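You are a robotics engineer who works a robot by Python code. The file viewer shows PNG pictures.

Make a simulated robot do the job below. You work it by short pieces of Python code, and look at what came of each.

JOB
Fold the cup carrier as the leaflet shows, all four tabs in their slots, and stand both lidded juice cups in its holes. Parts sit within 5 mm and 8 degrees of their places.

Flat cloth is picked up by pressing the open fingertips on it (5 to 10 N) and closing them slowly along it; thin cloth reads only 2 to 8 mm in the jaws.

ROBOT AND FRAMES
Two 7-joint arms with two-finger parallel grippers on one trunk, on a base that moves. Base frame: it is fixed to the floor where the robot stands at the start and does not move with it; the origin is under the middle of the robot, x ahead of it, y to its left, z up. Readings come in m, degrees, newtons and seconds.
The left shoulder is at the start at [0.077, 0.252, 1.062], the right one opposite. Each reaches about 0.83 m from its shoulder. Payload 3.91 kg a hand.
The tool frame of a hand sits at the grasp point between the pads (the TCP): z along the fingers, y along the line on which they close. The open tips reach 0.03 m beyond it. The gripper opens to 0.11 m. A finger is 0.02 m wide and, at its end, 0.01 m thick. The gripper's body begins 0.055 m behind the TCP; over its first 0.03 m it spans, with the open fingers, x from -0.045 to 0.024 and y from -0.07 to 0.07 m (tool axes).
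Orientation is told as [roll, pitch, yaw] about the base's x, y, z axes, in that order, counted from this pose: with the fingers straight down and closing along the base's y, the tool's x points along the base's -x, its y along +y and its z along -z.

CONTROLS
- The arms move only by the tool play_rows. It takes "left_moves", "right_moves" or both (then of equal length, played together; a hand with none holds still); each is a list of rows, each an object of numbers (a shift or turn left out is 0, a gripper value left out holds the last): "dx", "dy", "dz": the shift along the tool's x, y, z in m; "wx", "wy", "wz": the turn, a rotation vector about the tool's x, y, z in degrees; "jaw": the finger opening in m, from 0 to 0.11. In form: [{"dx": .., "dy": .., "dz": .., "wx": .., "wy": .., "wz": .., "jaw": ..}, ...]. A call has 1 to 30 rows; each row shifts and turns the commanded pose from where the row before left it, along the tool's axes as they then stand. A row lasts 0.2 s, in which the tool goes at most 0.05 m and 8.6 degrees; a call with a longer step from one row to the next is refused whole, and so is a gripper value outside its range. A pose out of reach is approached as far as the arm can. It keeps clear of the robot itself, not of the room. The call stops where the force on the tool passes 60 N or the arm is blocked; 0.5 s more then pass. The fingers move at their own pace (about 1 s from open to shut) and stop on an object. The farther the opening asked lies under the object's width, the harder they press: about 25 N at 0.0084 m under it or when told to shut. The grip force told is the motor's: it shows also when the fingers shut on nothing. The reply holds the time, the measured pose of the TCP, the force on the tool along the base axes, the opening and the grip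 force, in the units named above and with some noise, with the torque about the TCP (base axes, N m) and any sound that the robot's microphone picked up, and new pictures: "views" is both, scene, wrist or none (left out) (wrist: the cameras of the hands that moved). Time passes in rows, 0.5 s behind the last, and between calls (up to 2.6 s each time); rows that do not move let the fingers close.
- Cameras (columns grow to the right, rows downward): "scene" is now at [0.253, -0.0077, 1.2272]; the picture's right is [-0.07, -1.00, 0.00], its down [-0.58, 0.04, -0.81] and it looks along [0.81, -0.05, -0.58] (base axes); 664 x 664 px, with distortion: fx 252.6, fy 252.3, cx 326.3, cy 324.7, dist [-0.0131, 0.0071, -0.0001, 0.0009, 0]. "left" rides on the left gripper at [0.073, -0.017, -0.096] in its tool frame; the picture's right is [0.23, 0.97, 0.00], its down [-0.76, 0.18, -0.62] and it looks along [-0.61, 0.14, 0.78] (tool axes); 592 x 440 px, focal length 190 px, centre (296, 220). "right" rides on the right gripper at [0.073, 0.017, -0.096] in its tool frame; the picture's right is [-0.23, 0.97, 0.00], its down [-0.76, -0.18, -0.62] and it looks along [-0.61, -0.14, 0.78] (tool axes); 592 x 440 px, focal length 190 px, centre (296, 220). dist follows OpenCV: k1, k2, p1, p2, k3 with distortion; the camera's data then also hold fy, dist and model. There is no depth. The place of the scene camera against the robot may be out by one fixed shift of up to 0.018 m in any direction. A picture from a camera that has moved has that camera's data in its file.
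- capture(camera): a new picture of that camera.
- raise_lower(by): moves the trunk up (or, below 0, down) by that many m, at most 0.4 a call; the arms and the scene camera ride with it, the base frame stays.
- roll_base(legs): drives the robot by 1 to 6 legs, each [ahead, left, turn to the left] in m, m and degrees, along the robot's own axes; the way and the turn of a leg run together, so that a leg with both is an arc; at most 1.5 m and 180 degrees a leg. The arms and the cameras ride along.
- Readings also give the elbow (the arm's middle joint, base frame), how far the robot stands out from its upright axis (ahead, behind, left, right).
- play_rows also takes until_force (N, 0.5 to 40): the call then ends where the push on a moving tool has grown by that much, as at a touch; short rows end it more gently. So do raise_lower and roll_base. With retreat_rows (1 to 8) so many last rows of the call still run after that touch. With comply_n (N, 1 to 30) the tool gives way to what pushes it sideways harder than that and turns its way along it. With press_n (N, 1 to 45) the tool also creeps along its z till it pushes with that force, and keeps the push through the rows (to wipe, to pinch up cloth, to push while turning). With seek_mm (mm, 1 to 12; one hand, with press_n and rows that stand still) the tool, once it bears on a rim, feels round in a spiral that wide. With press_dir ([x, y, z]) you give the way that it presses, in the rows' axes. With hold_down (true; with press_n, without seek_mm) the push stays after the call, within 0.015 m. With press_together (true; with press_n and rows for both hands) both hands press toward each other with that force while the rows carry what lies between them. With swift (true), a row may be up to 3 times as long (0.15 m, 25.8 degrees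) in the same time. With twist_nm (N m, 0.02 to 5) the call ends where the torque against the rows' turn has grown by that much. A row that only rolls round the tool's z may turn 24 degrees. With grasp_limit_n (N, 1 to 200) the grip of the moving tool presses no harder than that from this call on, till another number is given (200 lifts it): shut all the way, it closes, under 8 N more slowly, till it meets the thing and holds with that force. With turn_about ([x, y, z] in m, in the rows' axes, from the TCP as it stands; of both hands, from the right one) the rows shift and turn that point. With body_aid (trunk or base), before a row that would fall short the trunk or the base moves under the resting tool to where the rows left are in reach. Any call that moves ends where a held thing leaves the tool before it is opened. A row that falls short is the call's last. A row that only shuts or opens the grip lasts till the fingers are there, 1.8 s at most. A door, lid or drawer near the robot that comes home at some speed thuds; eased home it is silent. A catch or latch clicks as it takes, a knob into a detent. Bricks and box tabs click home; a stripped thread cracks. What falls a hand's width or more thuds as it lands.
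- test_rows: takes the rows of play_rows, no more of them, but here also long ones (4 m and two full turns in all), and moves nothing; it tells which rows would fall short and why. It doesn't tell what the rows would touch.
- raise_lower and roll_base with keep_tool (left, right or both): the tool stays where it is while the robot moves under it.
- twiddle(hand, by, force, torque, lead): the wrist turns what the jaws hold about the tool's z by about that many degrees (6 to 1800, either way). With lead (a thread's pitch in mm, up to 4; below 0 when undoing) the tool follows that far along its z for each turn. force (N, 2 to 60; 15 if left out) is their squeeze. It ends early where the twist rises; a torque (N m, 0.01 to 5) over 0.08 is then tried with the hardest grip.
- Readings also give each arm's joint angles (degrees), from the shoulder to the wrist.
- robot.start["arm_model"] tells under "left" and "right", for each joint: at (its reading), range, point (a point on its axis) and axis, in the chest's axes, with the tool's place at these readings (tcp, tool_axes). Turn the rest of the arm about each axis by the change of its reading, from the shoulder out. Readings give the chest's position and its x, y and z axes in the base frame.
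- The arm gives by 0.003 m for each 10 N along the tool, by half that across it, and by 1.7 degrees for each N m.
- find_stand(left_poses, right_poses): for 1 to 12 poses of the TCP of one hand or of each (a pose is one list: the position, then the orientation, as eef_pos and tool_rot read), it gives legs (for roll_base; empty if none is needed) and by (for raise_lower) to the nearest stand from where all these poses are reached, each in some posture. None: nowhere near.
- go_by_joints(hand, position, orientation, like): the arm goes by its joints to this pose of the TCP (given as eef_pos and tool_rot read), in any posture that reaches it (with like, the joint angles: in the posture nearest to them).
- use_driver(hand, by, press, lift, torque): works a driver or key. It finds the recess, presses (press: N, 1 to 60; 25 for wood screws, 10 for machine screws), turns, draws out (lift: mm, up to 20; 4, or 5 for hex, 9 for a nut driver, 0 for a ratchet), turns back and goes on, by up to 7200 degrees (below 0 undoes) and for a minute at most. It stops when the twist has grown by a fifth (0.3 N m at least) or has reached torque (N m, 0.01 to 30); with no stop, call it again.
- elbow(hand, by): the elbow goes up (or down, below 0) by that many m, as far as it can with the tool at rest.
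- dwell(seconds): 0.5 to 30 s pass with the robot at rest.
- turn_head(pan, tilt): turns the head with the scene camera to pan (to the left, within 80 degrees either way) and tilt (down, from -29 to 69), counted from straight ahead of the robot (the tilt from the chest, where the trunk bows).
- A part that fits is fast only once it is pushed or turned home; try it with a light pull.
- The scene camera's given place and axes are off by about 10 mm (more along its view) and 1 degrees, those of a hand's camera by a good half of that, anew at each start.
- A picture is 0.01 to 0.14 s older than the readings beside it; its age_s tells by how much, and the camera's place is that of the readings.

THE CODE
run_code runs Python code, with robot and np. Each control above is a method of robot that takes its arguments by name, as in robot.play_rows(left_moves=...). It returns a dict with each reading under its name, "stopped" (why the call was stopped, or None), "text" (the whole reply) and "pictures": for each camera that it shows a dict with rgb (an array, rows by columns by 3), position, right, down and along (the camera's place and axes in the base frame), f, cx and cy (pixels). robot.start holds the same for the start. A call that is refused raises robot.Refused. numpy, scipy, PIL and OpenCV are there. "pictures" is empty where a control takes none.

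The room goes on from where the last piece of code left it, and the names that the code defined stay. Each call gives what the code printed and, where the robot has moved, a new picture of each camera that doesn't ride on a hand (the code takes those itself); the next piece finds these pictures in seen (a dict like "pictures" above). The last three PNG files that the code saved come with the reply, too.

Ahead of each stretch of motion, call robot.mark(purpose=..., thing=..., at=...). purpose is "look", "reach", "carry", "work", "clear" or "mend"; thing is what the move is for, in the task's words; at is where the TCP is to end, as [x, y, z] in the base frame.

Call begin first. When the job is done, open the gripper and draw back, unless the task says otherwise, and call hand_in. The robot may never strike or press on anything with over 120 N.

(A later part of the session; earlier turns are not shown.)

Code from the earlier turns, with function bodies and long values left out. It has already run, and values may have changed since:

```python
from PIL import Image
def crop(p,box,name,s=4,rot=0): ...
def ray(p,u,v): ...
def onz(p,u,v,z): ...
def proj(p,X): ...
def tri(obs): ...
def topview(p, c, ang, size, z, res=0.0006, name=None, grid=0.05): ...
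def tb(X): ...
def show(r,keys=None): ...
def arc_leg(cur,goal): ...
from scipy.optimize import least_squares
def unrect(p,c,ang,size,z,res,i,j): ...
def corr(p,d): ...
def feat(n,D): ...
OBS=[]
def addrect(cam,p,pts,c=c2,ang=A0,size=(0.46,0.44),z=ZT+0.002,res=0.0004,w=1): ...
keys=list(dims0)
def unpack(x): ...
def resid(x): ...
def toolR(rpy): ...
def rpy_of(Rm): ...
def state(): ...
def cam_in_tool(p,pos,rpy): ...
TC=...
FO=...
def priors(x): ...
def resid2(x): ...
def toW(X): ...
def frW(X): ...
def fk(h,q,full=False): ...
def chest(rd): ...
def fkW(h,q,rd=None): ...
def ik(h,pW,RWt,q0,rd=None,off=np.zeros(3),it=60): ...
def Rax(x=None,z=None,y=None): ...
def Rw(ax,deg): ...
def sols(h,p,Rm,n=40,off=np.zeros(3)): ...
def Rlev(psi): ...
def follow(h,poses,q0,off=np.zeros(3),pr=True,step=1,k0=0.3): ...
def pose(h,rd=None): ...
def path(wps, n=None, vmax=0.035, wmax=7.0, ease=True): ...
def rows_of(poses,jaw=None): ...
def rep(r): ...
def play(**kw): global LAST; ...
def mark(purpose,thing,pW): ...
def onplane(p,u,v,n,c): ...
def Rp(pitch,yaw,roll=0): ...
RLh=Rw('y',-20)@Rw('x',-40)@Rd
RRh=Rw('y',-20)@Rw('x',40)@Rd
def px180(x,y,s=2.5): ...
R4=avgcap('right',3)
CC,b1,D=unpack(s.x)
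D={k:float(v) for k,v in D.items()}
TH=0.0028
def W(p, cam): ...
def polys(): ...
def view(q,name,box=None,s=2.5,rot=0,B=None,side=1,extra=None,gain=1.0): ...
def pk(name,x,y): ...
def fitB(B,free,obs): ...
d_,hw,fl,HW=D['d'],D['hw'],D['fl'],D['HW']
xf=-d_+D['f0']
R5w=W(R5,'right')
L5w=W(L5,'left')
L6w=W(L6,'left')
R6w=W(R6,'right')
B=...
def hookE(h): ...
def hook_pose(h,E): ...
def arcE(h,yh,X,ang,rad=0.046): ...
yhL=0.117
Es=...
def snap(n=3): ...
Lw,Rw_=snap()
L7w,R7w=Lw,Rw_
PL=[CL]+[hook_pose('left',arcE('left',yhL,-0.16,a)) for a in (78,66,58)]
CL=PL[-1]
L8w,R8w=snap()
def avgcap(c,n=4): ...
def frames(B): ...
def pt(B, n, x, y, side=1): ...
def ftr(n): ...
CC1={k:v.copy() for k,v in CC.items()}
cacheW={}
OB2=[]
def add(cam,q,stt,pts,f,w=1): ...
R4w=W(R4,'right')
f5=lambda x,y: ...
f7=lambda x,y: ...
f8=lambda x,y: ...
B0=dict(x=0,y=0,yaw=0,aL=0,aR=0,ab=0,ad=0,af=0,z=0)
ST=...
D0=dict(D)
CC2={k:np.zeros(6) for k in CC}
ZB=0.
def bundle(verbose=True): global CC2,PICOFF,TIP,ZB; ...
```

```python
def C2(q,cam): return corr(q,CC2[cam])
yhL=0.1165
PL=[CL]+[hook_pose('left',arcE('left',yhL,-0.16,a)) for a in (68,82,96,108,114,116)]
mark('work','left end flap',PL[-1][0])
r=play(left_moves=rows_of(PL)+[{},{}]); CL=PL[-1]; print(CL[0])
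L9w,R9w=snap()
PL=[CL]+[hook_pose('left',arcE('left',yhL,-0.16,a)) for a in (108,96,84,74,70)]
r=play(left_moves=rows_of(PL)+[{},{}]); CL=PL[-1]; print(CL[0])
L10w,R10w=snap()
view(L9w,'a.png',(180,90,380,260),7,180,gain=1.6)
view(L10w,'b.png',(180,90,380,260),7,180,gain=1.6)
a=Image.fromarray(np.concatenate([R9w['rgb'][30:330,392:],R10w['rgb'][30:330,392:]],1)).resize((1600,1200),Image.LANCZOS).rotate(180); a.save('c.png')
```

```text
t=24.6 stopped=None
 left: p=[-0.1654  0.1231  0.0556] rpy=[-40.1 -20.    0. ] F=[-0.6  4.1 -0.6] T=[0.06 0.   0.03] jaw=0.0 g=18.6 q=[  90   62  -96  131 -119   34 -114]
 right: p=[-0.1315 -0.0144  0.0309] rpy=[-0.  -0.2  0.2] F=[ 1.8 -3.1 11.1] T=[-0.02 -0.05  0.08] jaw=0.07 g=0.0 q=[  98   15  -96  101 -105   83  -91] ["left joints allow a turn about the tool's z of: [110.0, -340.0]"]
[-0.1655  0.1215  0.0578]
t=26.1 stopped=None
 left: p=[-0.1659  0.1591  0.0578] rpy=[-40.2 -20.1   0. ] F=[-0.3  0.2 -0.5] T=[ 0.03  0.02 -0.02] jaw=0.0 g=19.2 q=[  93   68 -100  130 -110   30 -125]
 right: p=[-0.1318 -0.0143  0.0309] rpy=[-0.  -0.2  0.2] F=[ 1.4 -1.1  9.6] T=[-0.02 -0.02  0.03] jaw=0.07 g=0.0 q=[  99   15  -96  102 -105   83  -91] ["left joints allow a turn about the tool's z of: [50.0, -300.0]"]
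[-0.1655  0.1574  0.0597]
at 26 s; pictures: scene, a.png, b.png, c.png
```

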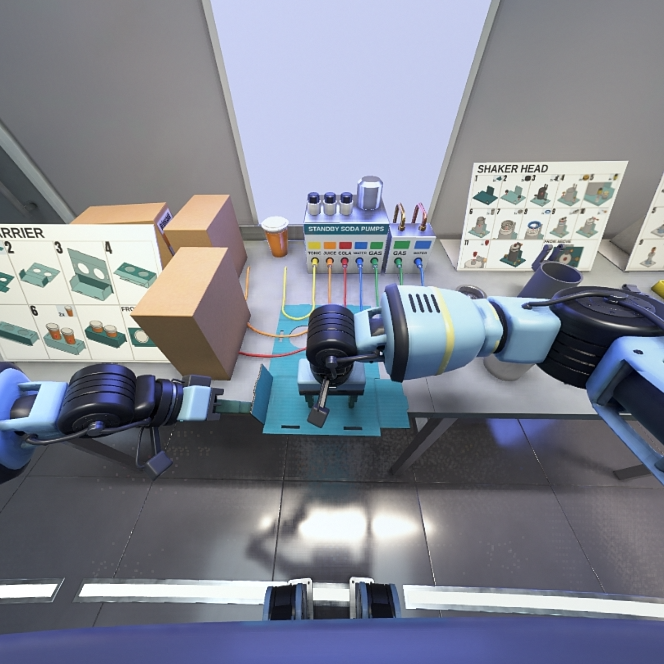

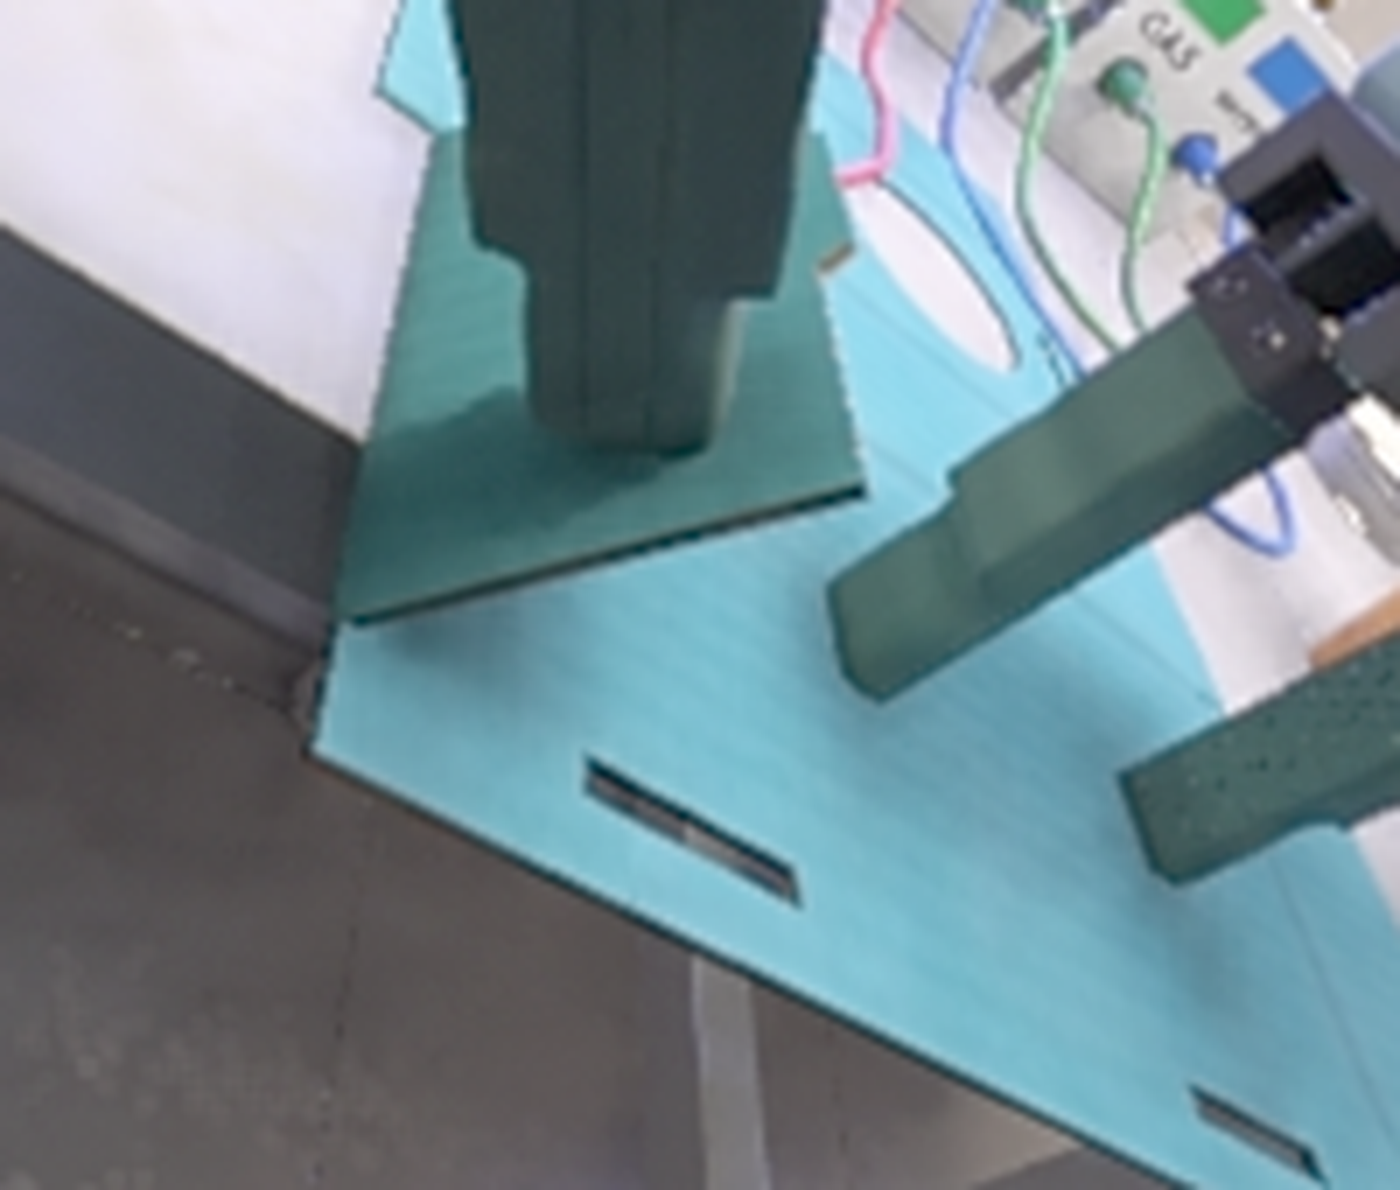

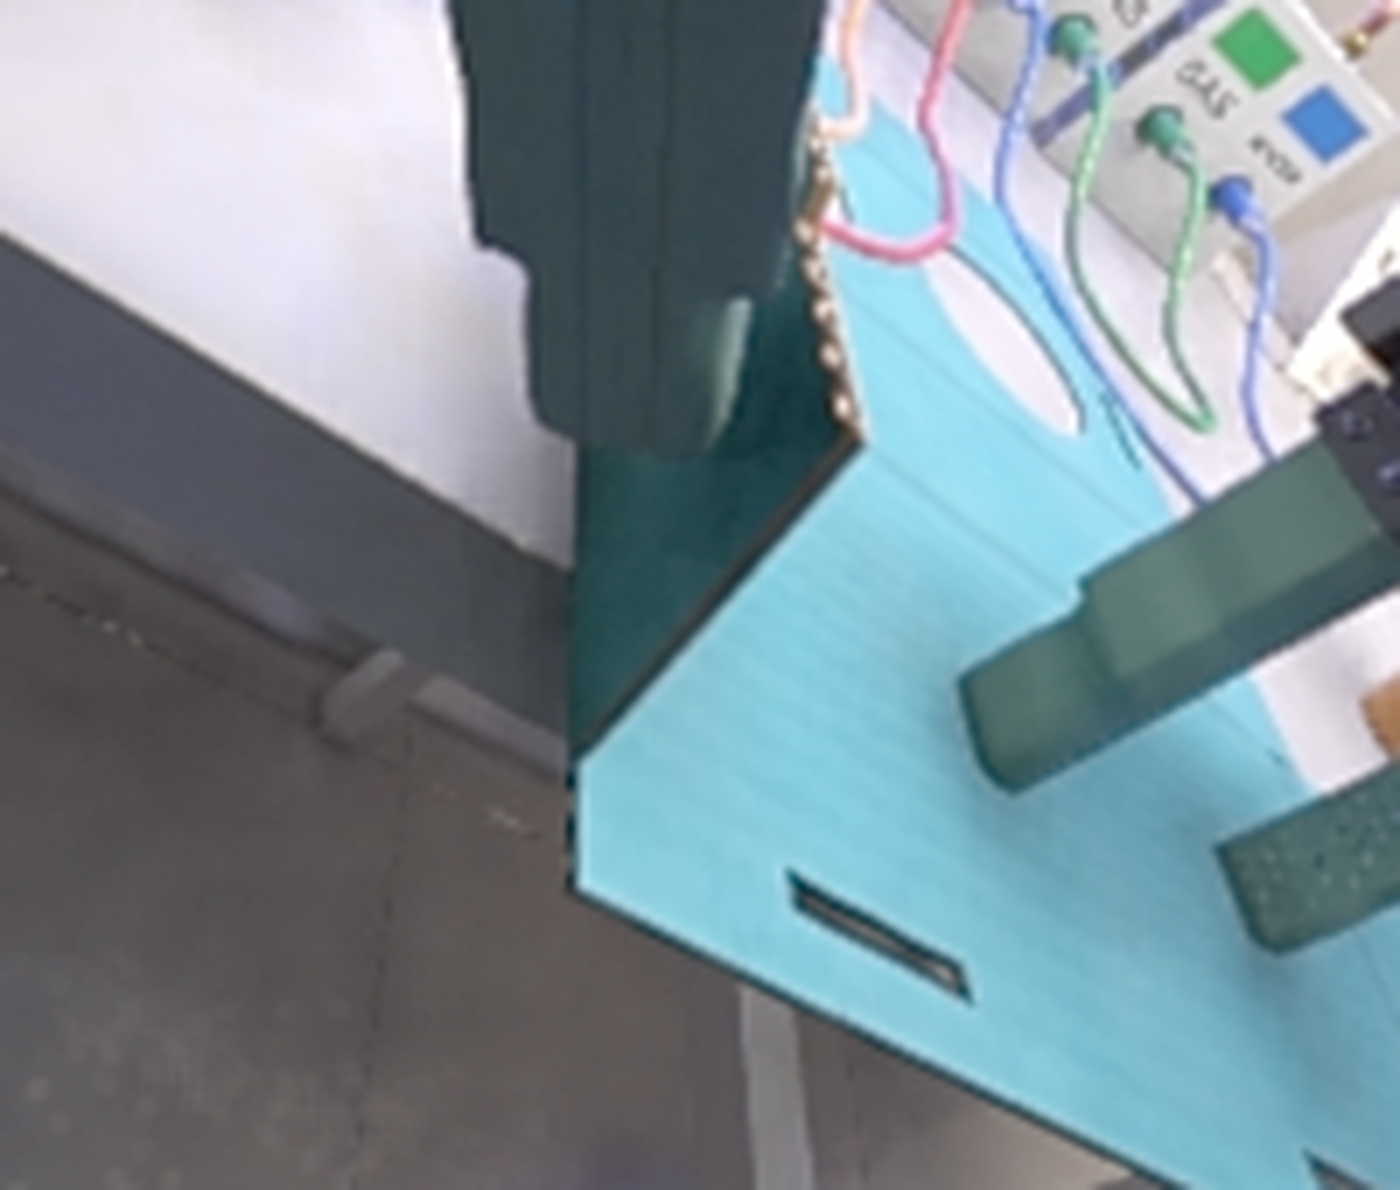

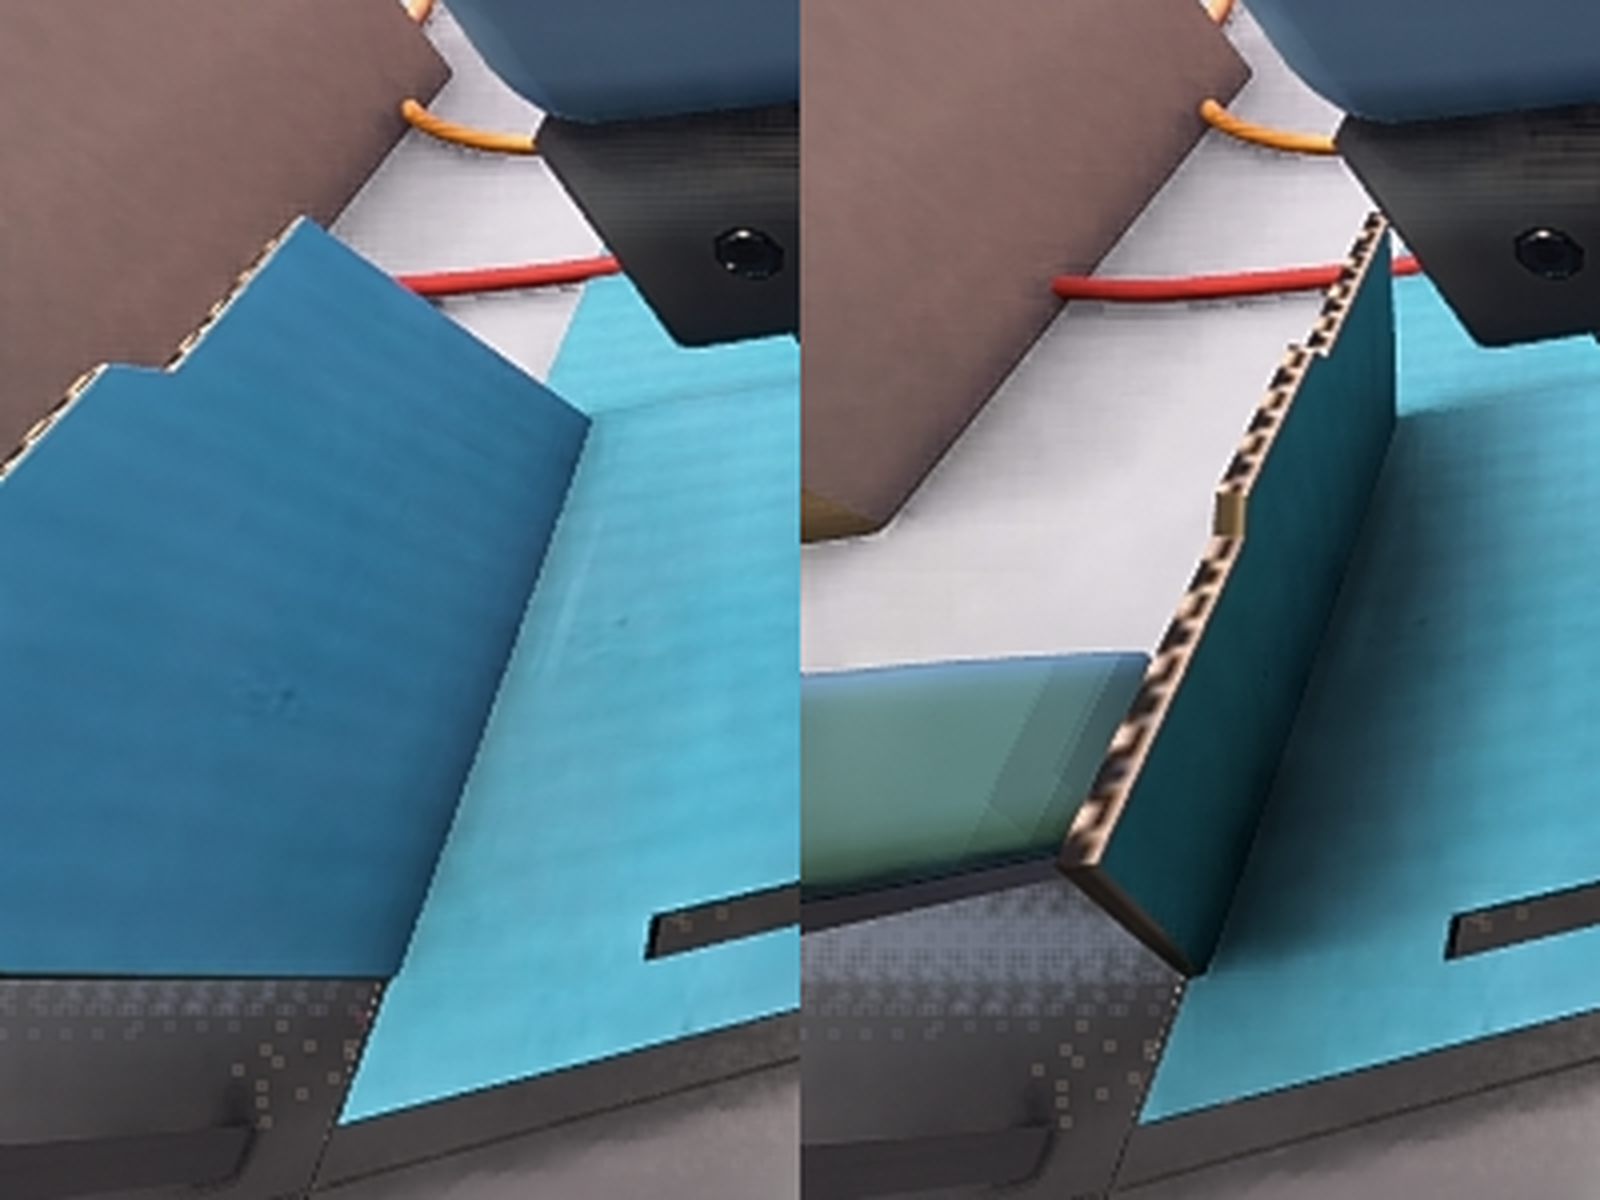

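```python
D['TH']=0.0028; D0['TH']=0.0028; keys=keys+['TH'] if 'TH' not in keys else keys
def frames(B):
    t=D['TH']
    Rb=Rw('z',B['yaw'])@Rw('y',B.get('pitch',0))@Rw('x',B.get('roll',0)); o=np.array([B['x'],B['y'],B.get('z',0)+t/2])
    F={'base':(o,Rb)}
    F['L']=(o+Rb@[0,D['hw'],0],Rb@Rw('x',B['aL'])); F['R']=(o+Rb@[0,-D['hw'],0],Rb@Rw('x',-B['aR']))
    R1=Rb@Rw('y',-B['ab']); F['back']=(o,R1)
    o2=o+R1@[D['Lb'],0,0]; R2_=R1@Rw('y',-B['ad']); F['deck']=(o2,R2_)
    o3=o2+R2_@[D['Ld'],0,0]; F['front']=(o3,R2_@Rw('y',-B['af']))
    return F
def pt(B,n,x,y,side=1):
    o,Rm=frames(B)[n]; return o+Rm@np.array([x,y,side*D['TH']/2])
_ftr=ftr
def ftr(n): return _ftr(n[:-1])+(-1,) if n.endswith('-') else _ftr(n)+(1,)
def bundle(verbose=True):
    global CC2,ZB,TIP,PICOFF
    pics=list({id(o[1]):o[1] for o in OB2}.keys()); cams=['scene','left','right']
    def unp(x):
        i=18; C=dict(zip(cams,x[:18].reshape(3,6))); tip=x[18:21]; zb=x[21]; i=22
        for k in keys: D[k]=float(x[i]); i+=1
        S={}
        for n,(Bs,fr) in ST.items():
            S[n]=dict(Bs,z=zb); S[n].update(zip(fr,map(float,x[i:i+len(fr)]))); i+=len(fr)
        return C,tip,zb,S,dict(zip(pics,x[i:].reshape(-1,3)))
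    def f(x):
        C,tip,zb,S,PO=unp(x); out=[]; cq={}; FF={n:frames(S[n]) for n in S}
        for cam,q,stt,n,uv,w in OB2:
            if id(q) not in cq: cq[id(q)]=corr(q,C[cam])
            ft=ftr(n) if isinstance(n,str) else n; o,Rm=FF[stt][ft[0]]
            X=o+Rm@[ft[1],ft[2],ft[3]*D['TH']/2]
            out+=list((proj(cq[id(q)],X-PO[id(q)])[0]-uv)*w/0.4)
        for h,(sx,sy),uv in FO: out+=list((proj(corr(corr(TC[h],CC1[h]),C[h]),tip*[sx,sy,1])[0]-(np.array(uv)-0.5))/0.5)
        out+=priors(np.concatenate([CC1[c]+C[c] for c in cams]))+[(D[k]-D0[k])/0.003 for k in keys]+list((tip-[.01,.055,.03])/.001)+[zb/0.003]
        return np.r_[out,x[-3*len(pics):]/0.0006]
    x0=np.r_[np.concatenate([CC2[c] for c in cams]),TIP,ZB,[D[k] for k in keys],[Bs[k] for n,(Bs,fr) in ST.items() for k in fr],np.zeros(3*len(pics))]
    s=least_squares(f,x0,x_scale='jac',max_nfev=8); C,TIP,ZB,S,PICOFF=unp(s.x); CC2=C
    for n in ST: ST[n]=(S[n],ST[n][1])
    if verbose:
        print({c:(CC1[c]+C[c]).round(4) for c in cams},TIP,ZB); print({k:round(v,4) for k,v in D.items()})
        for n in ST: print(n,{k:round(S[n][k],4) for k in ST[n][1]})
        e=s.fun[:2*len(OB2)].reshape(-1,2)*0.4; print('rms',np.sqrt((e**2).mean()),[(o[0],o[2],o[3],x.round(1)) for o,x in zip(OB2,e) if np.abs(x).max()>0.9])
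OB2=[o for o in OB2 if not (o[2] in('s7','s8') and o[3] in('HL','HbL'))]
fa=lambda x,y:np.array([592-(x%800)/4-.5,330-y/4-.5])
add('right',R9w,'s9',{'foL-':(1059,866),'foL':(1097,867),'boL-':(1371,213),'boL':(1385,216),'FL':(1140,1124)},fa)
add('right',R10w,'s10',{'boL':(303,217),'FL':(339,1125)},fa)
add('left',L9w,'s9',{'FL':(315,750),'foL-':(861,485),'foL':(866,497),'stripL':(380,90),'slotL':(693,829)},f7)
add('left',L10w,'s10',{'FL':(579,886),'foL':(866,439),'foL-':(851,428),'slotL':(879,935)},f7)
for q,n in [(R8w,'s8'),(R9w,'s9'),(R10w,'s10')]: add('right',q,n,dict(FR=(1152,739),foR=(1276,646)),px180,0.6)
ST['s9']=(dict(ST['s7'][0],aL=118),['x','y','yaw','aL']);ST['s10']=(dict(ST['s7'][0],aL=80),['x','y','yaw','aL'])
import time; t0=time.time(); bundle(); print(time.time()-t0)
view(C2(R10w,'right'),'c.png',None,2.5,180,ST['s10'][0]); view(C2(R9w,'right'),'b.png',(392,30,592,330),4,180,ST['s9'][0])
```

```text
{'scene': array([-0.0162,  0.0037,  0.016 , -0.0003, -0.0012, -0.0023]), 'left': array([-0.0032,  0.0031,  0.0022,  0.0062, -0.0097,  0.0003]), 'right': array([-0.0024, -0.0059, -0.0031,  0.0075, -0.0024, -0.0083])} [0.0095 0.0566 0.032 ] -0.0023689921556611275
{'hw': 0.112, 'd': 0.121, 'fl': 0.0576, 'f0': 0.0154, 'f1': 0.0009, 'HW': 0.1241, 'Lb': 0.0607, 'Ld': 0.1097, 'Lf': 0.0577, 'hy': 0.0528, 'hx': 0.1161, 'sy': 0.0601, 'sx': 0.1081, 'dsy': 0.1108, 'TH': 0.0023}
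s0 {'x': 0.0002, 'y': 0.0006, 'yaw': -0.0374}
s5 {'x': -0.0505, 'y': 0.0025, 'yaw': -0.7412}
s6 {'x': -0.0714, 'y': 0.0033, 'yaw': -0.7637}
s7 {'x': -0.0712, 'y': 0.0031, 'yaw': -0.7283, 'aL': 87.3127}
s8 {'x': -0.0722, 'y': 0.0037, 'yaw': -0.7095, 'aL': 59.2429}
s9 {'x': -0.0713, 'y': 0.0032, 'yaw': -0.5799, 'aL': 117.2261}
s10 {'x': -0.0733, 'y': 0.0039, 'yaw': -0.6256, 'aL': 76.1139}
rms 0.3290335692631507 [('right', 's0', 'FR', array([-1.1, -0.3])), ('right', 's0', 'HR', array([1.3, 0.1])), ('right', 's5', 'boR', array([-1.6, -0.1])), ('right', 's5', 'HR', array([1., 0.]))]
10.997817516326904
at 26 s; pictures: c.png, b.png
```

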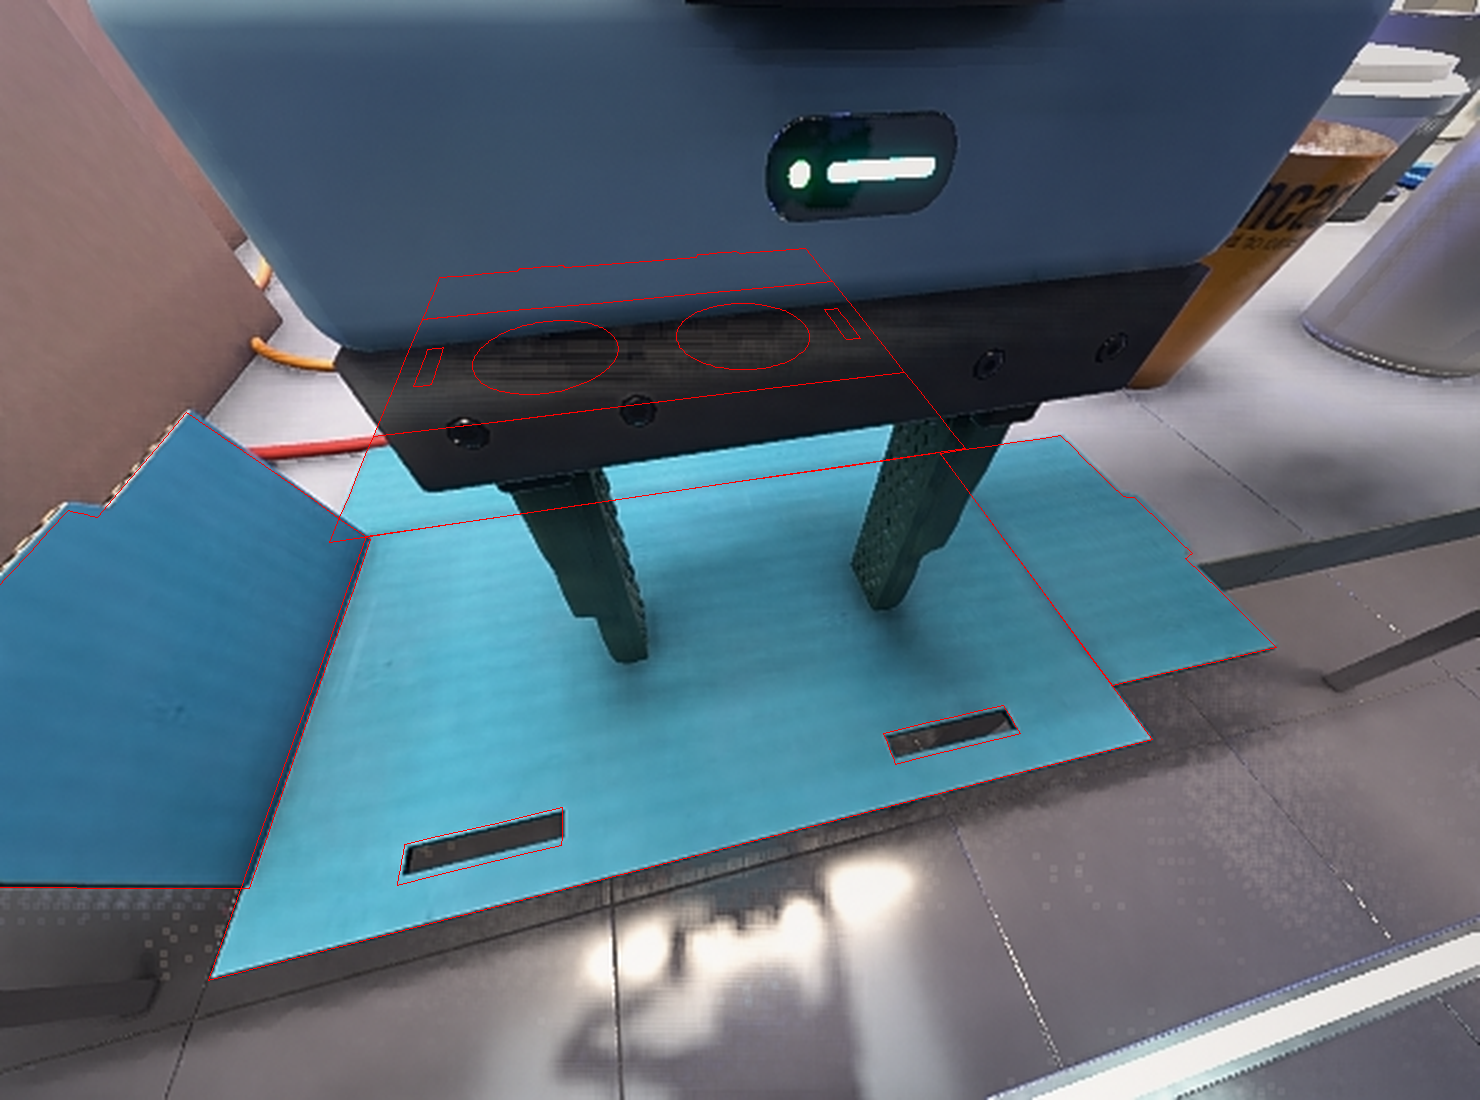

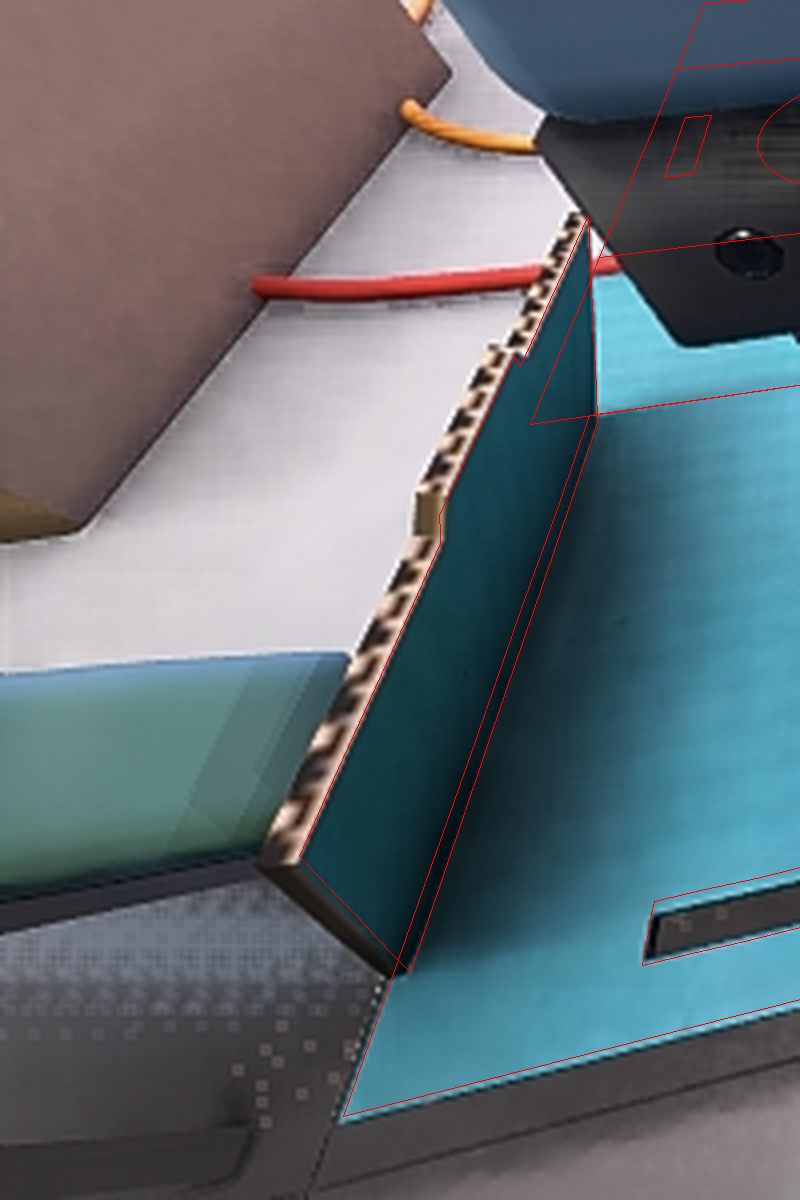

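```python
TV=np.array([[sx*0.01,sy*0.01,0.03] for sx in(1,-1) for sy in(1,-1)])
def gap(h,p,Rm,Bs,ang):
    n_='L' if h=='left' else 'R'; Bn=dict(Bs); Bn['a'+n_]=ang; o,Rf=frames(Bn)[n_]
    return np.min((p+TV@Rm.T-o)@(-Rf[:,2]))-D['TH']/2
for p,stt in [([-0.166,0.146,0.0619],'s7'),([-0.1655,0.1683,0.0527],'s8'),([-0.1654,0.1231,0.0556],'s9'),([-0.1659,0.1591,0.0578],'s10')]:
    print(stt,gap('left',np.array(p),RLh,ST['s7'][0],ST[stt][0]['aL']))
from scipy.optimize import brentq
def flap_at(h,p,Rm,Bs,g0=0): return brentq(lambda a:gap(h,p,Rm,Bs,a)-g0,20,175)
offL=pose('left')[0]-CL[0]; print(offL)
for a in (116,124,128,130,132,134): print(a,flap_at('left',hook_pose('left',arcE('left',yhL,-0.16,a,0.048))[0]+[0,0.0016,-0.0022],RLh,ST['s7'][0]))
```

```text
s7 -0.0006314703710820957
s8 -0.0008546412645829699
s9 -0.0018026137127287382
s10 0.003139553853118783
[-0.0004  0.0016 -0.002 ]
116 119.40246851109994
124 127.910724814628
128 132.1433657218167
130 134.25377628451508
132 136.36006311946775
134 138.46209866360587
at 26 s; pictures: none, as the robot has not moved
```

```python
PL=[CL]+[hook_pose('left',arcE('left',yhL,-0.16,a,0.048)) for a in (80,94,108,121,129,132)]
mark('work','left end flap',PL[-1][0])
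r=play(left_moves=rows_of(PL)+[{},{}]); CL=PL[-1]; print(CL[0])
L11w,R11w=snap()
PL=[CL]+[hook_pose('left',arcE('left',yhL,-0.16,a,0.048)) for a in (124,111,98,86,78,75)]
r=play(left_moves=rows_of(PL)+[{},{}]); CL=PL[-1]; print(CL[0])
L12w,R12w=snap()
view(L11w,'a.png',(180,90,380,260),7,180,gain=1.6)
view(L12w,'b.png',(180,90,380,260),7,180,gain=1.6)
a=Image.fromarray(np.concatenate([R11w['rgb'][30:330,392:],R12w['rgb'][30:330,392:]],1)).resize((1600,1200),Image.LANCZOS).rotate(180); a.save('c.png')
```

```text
t=27.8 stopped=None
 left: p=[-0.1667  0.1118  0.052 ] rpy=[-40. -20.   0.] F=[0.4 4.1 0.3] T=[ 0.07 -0.02  0.04] jaw=0.0 g=18.8 q=[  89   60  -97  131 -123   35 -110]
 right: p=[-0.132  -0.0144  0.0309] rpy=[ 0.  -0.2  0.3] F=[ 1.  -2.3 10.7] T=[-0.03 -0.07  0.16] jaw=0.07 g=0.1 q=[  99   15  -96  102 -105   83  -91] ["left joints allow a turn about the tool's z of: [110.0, -340.0]"]
[-0.1655  0.1096  0.0522]
t=29.6 stopped=None
 left: p=[-0.1673  0.1556  0.0613] rpy=[-40.2 -20.    0. ] F=[0.3 0.5 0.2] T=[-0.01 -0.    0.01] jaw=0.0 g=18.4 q=[  93   67 -100  130 -110   31 -124]
 right: p=[-0.1318 -0.0134  0.0316] rpy=[-0.  -0.1  0.3] F=[ 1.7 -1.2 10.7] T=[-0.02  0.01  0.06] jaw=0.07 g=0.1 q=[  98   15  -96  101 -105   83  -91] ["left joints allow a turn about the tool's z of: [50.0, -300.0]"]
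[-0.1655  0.1541  0.0628]
at 30 s; pictures: scene, a.png, b.png, c.png
```

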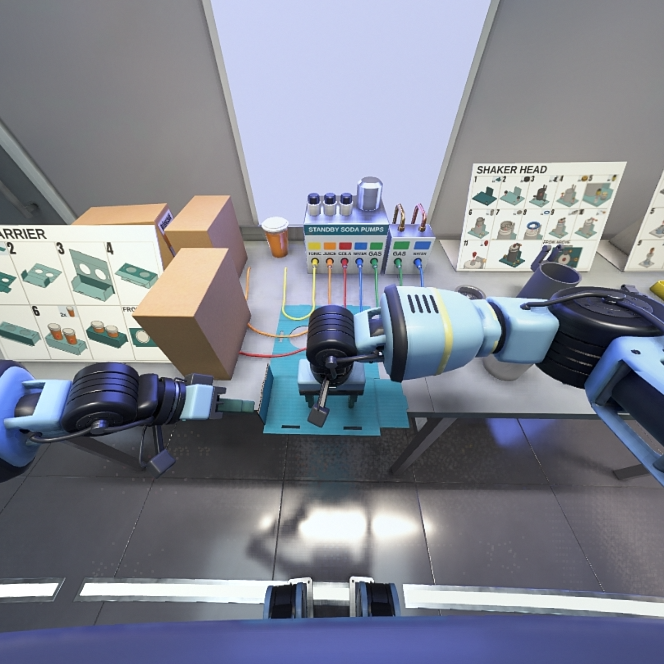

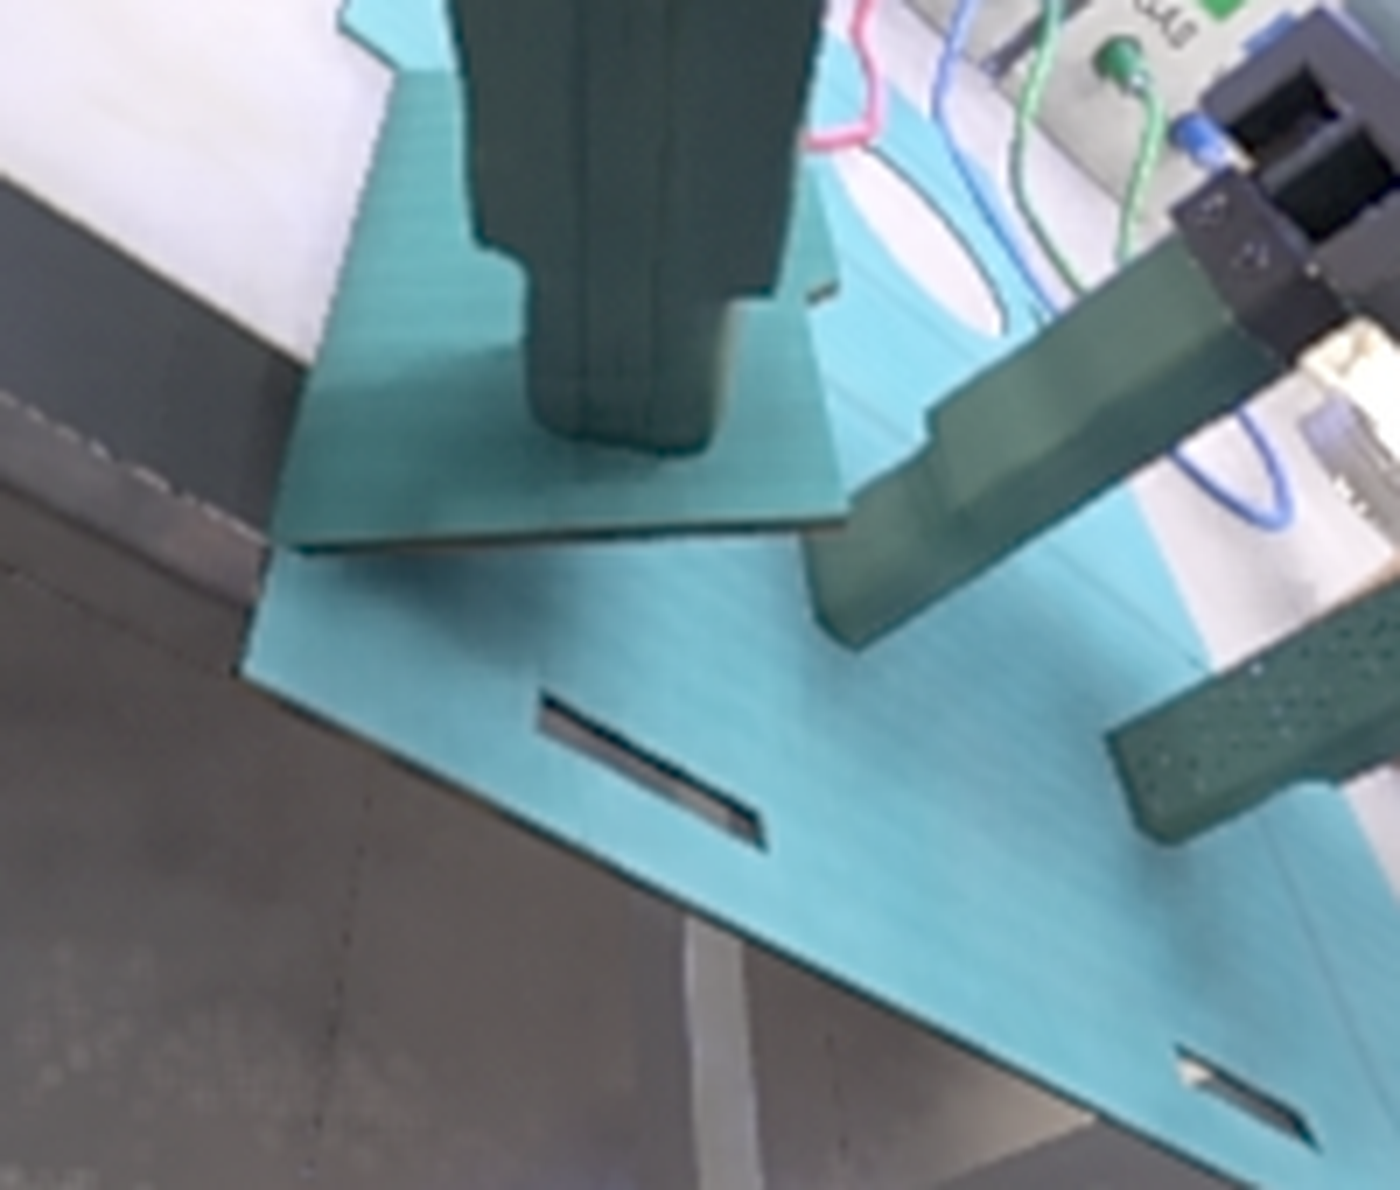

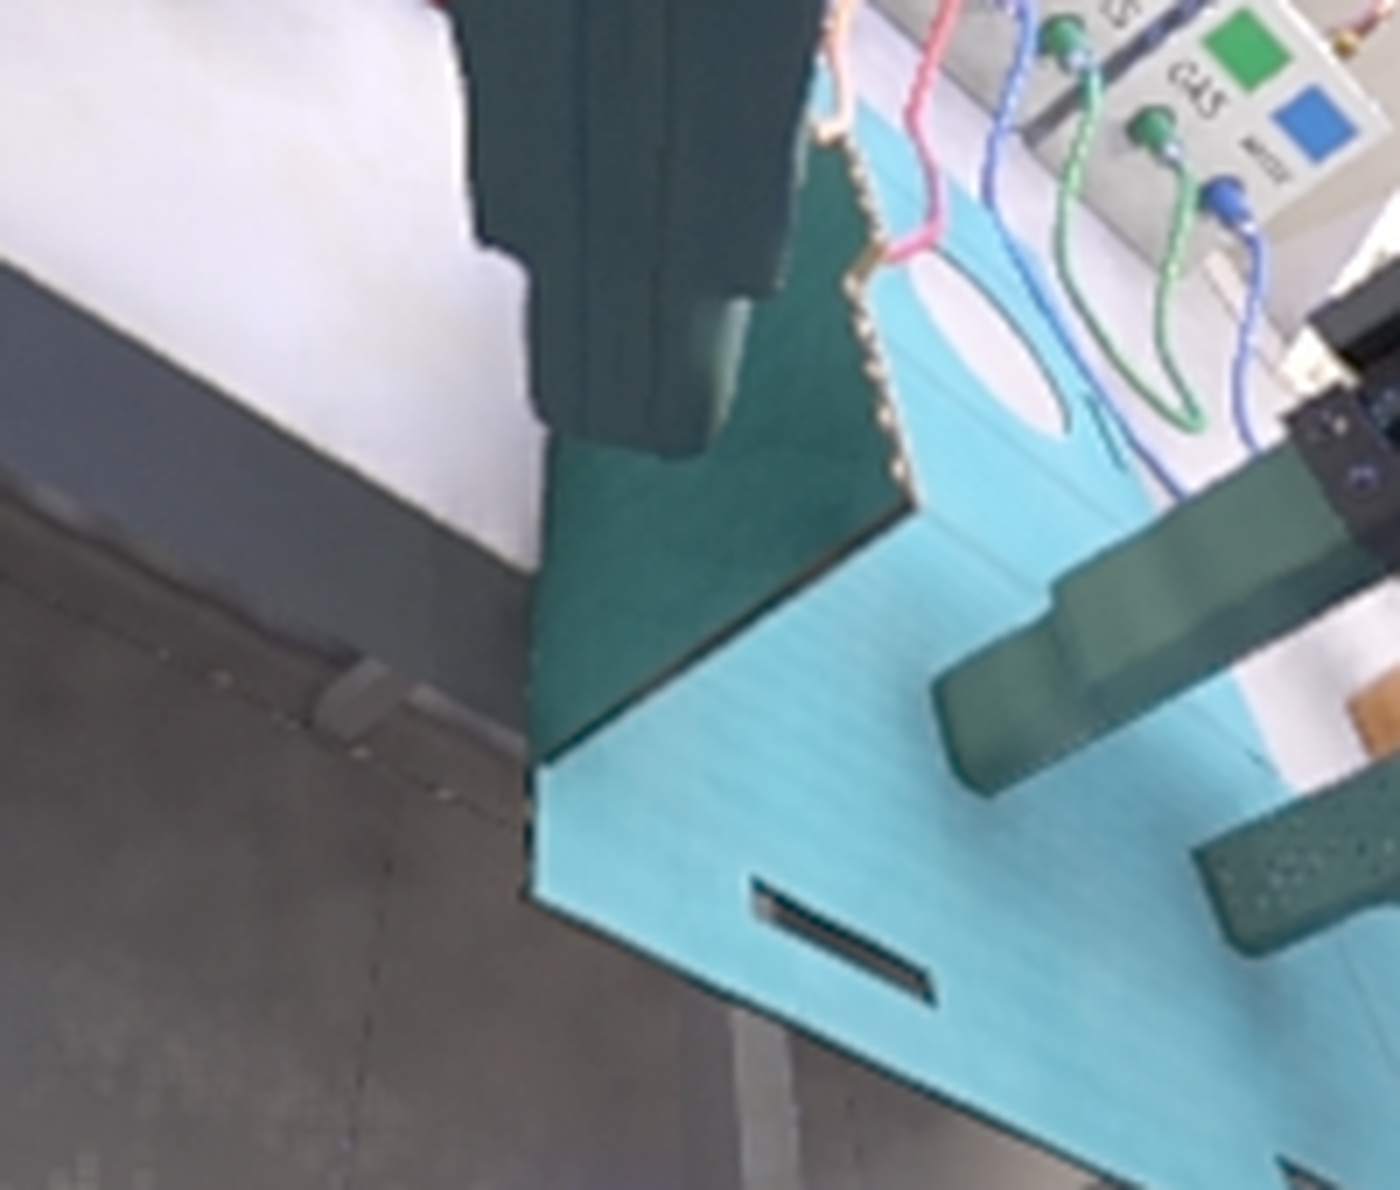

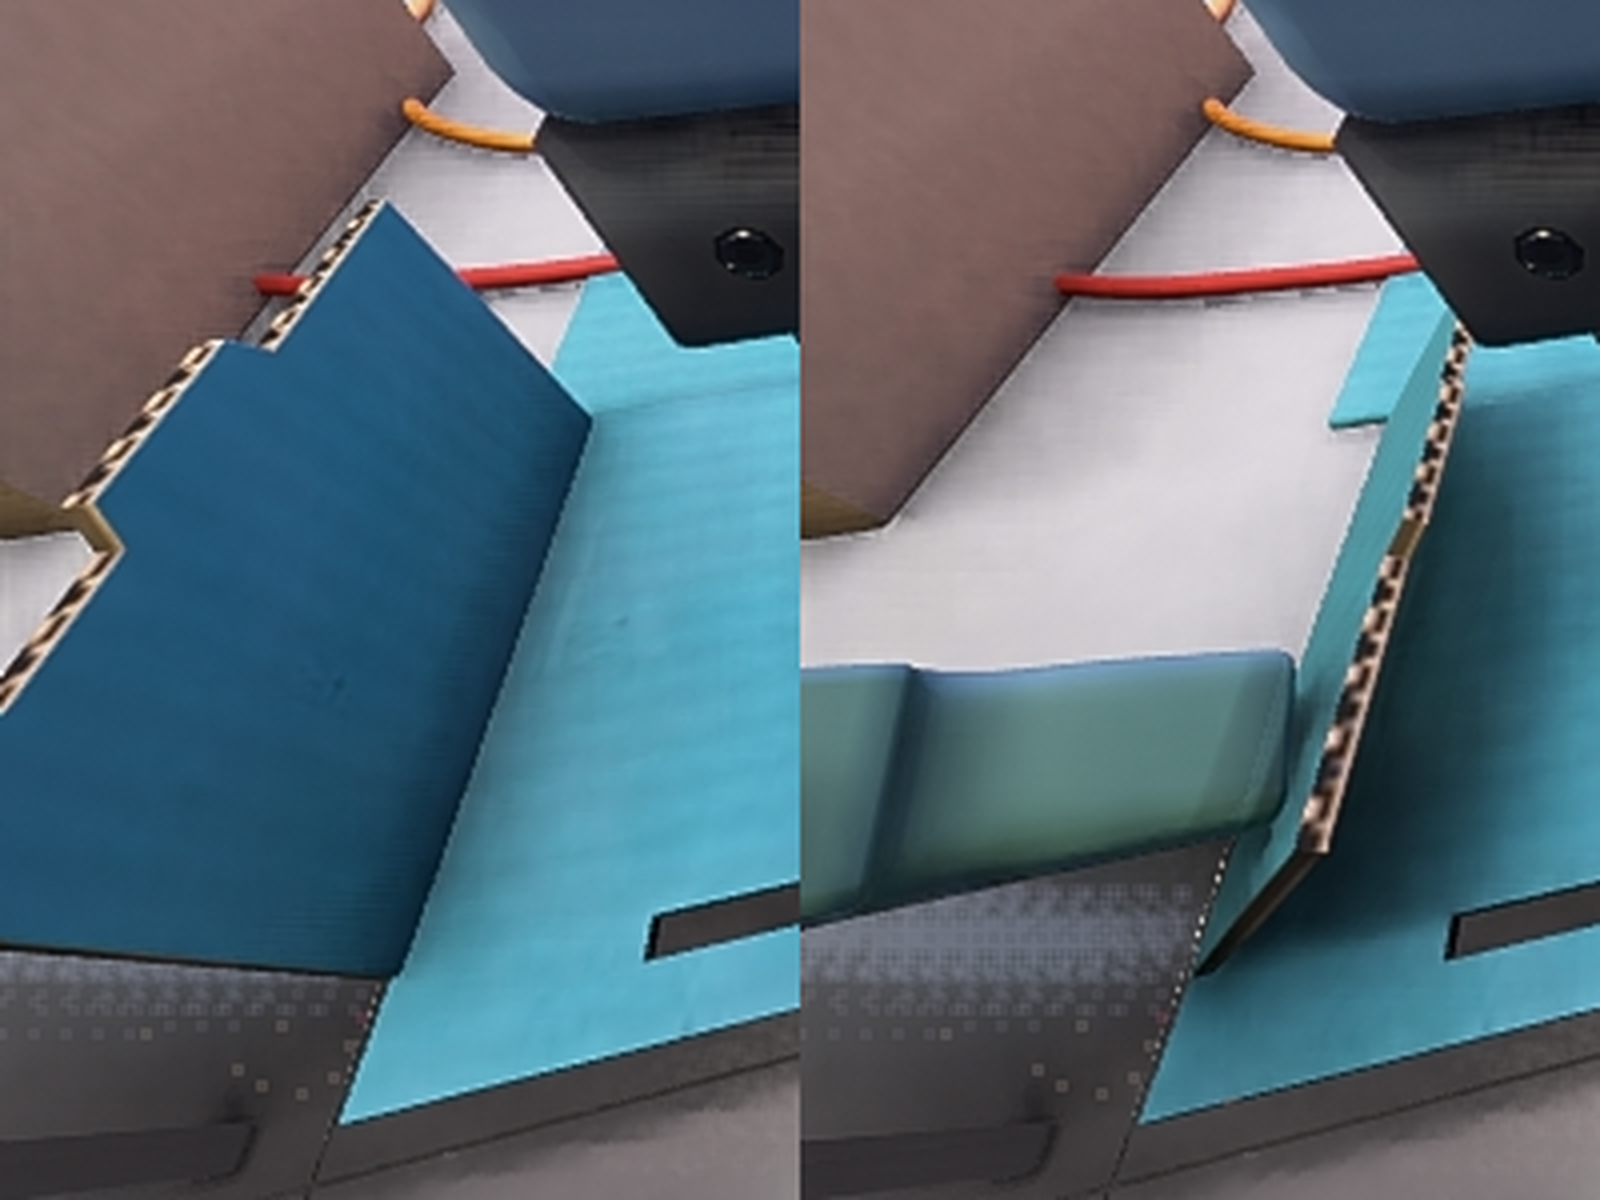

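```python
add('right',R11w,'s11',{'foL-':(1299,848),'foL':(1328,852),'FL':(1140,1124),'stripL':(1330,424)},fa)
add('right',R12w,'s12',{'boL':(385,202),'FL':(340,1125)},fa)
add('left',L11w,'s11',{'FL':(245,670),'foL-':(847,519),'stripL':(340,24),'slotL':(652,769)},f7)
add('left',L12w,'s12',{'FL':(535,892),'foL':(918,508),'foL-':(903,497),'slotL':(843,939)},f7)
for q,n in [(R11w,'s11'),(R12w,'s12')]: add('right',q,n,dict(FR=(1152,739),foR=(1276,646)),px180,0.6)
ST['s11']=(dict(ST['s7'][0],aL=134),['x','y','yaw','aL']);ST['s12']=(dict(ST['s7'][0],aL=88),['x','y','yaw','aL'])
bundle()
B=ST['s12'][0]; o,Rf=frames(B)['L']; q=C2(R12w,'right'); n_=Rf[:,2]
print('tab',[((onplane(q,*fa(*a),n_,n_@o+D['TH']/2)-o)@Rf).round(4) for a in [(274,350),(222,341),(97,505),(124,549)]])
view(C2(R12w,'right'),'c.png',(392,30,592,330),4,180,B); view(C2(L12w,'left'),'b.png',(180,90,380,260),7,180,B,gain=1.6)
```

```text
{'scene': array([-0.0161,  0.0036,  0.016 , -0.0002, -0.001 , -0.0023]), 'left': array([-0.0035,  0.0033,  0.0024,  0.0062, -0.0098,  0.0001]), 'right': array([-0.0028, -0.006 , -0.0031,  0.0076, -0.0025, -0.0083])} [0.0095 0.0567 0.0321] -0.002485216835486811
{'hw': 0.112, 'd': 0.1211, 'fl': 0.0577, 'f0': 0.0154, 'f1': 0.001, 'HW': 0.1241, 'Lb': 0.0607, 'Ld': 0.1097, 'Lf': 0.0577, 'hy': 0.0528, 'hx': 0.1161, 'sy': 0.0602, 'sx': 0.1081, 'dsy': 0.1108, 'TH': 0.0023}
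s0 {'x': 0.0002, 'y': 0.0007, 'yaw': -0.0335}
s5 {'x': -0.0505, 'y': 0.0025, 'yaw': -0.7409}
s6 {'x': -0.0714, 'y': 0.0033, 'yaw': -0.7631}
s7 {'x': -0.0712, 'y': 0.0032, 'yaw': -0.7269, 'aL': 87.2563}
s8 {'x': -0.0722, 'y': 0.0037, 'yaw': -0.7059, 'aL': 59.2131}
s9 {'x': -0.0713, 'y': 0.0032, 'yaw': -0.5772, 'aL': 117.1745}
s10 {'x': -0.0733, 'y': 0.0039, 'yaw': -0.6267, 'aL': 76.0633}
s11 {'x': -0.0728, 'y': 0.0037, 'yaw': -0.5308, 'aL': 134.5017}
s12 {'x': -0.0731, 'y': 0.004, 'yaw': -0.5416, 'aL': 89.0889}
rms 0.31964537544134436 [('right', 's0', 'FR', array([-1.1, -0.3])), ('right', 's0', 'HR', array([1.3, 0.1])), ('right', 's5', 'boR', array([-1.6, -0.1])), ('right', 's5', 'HR', array([1., 0.]))]
tab [array([-0.0366,  0.0573,  0.0012]), array([-0.0403,  0.0625,  0.0012]), array([-0.066 ,  0.0619,  0.0012]), array([-0.069 ,  0.0574,  0.0012])]
at 30 s; pictures: c.png, b.png
```

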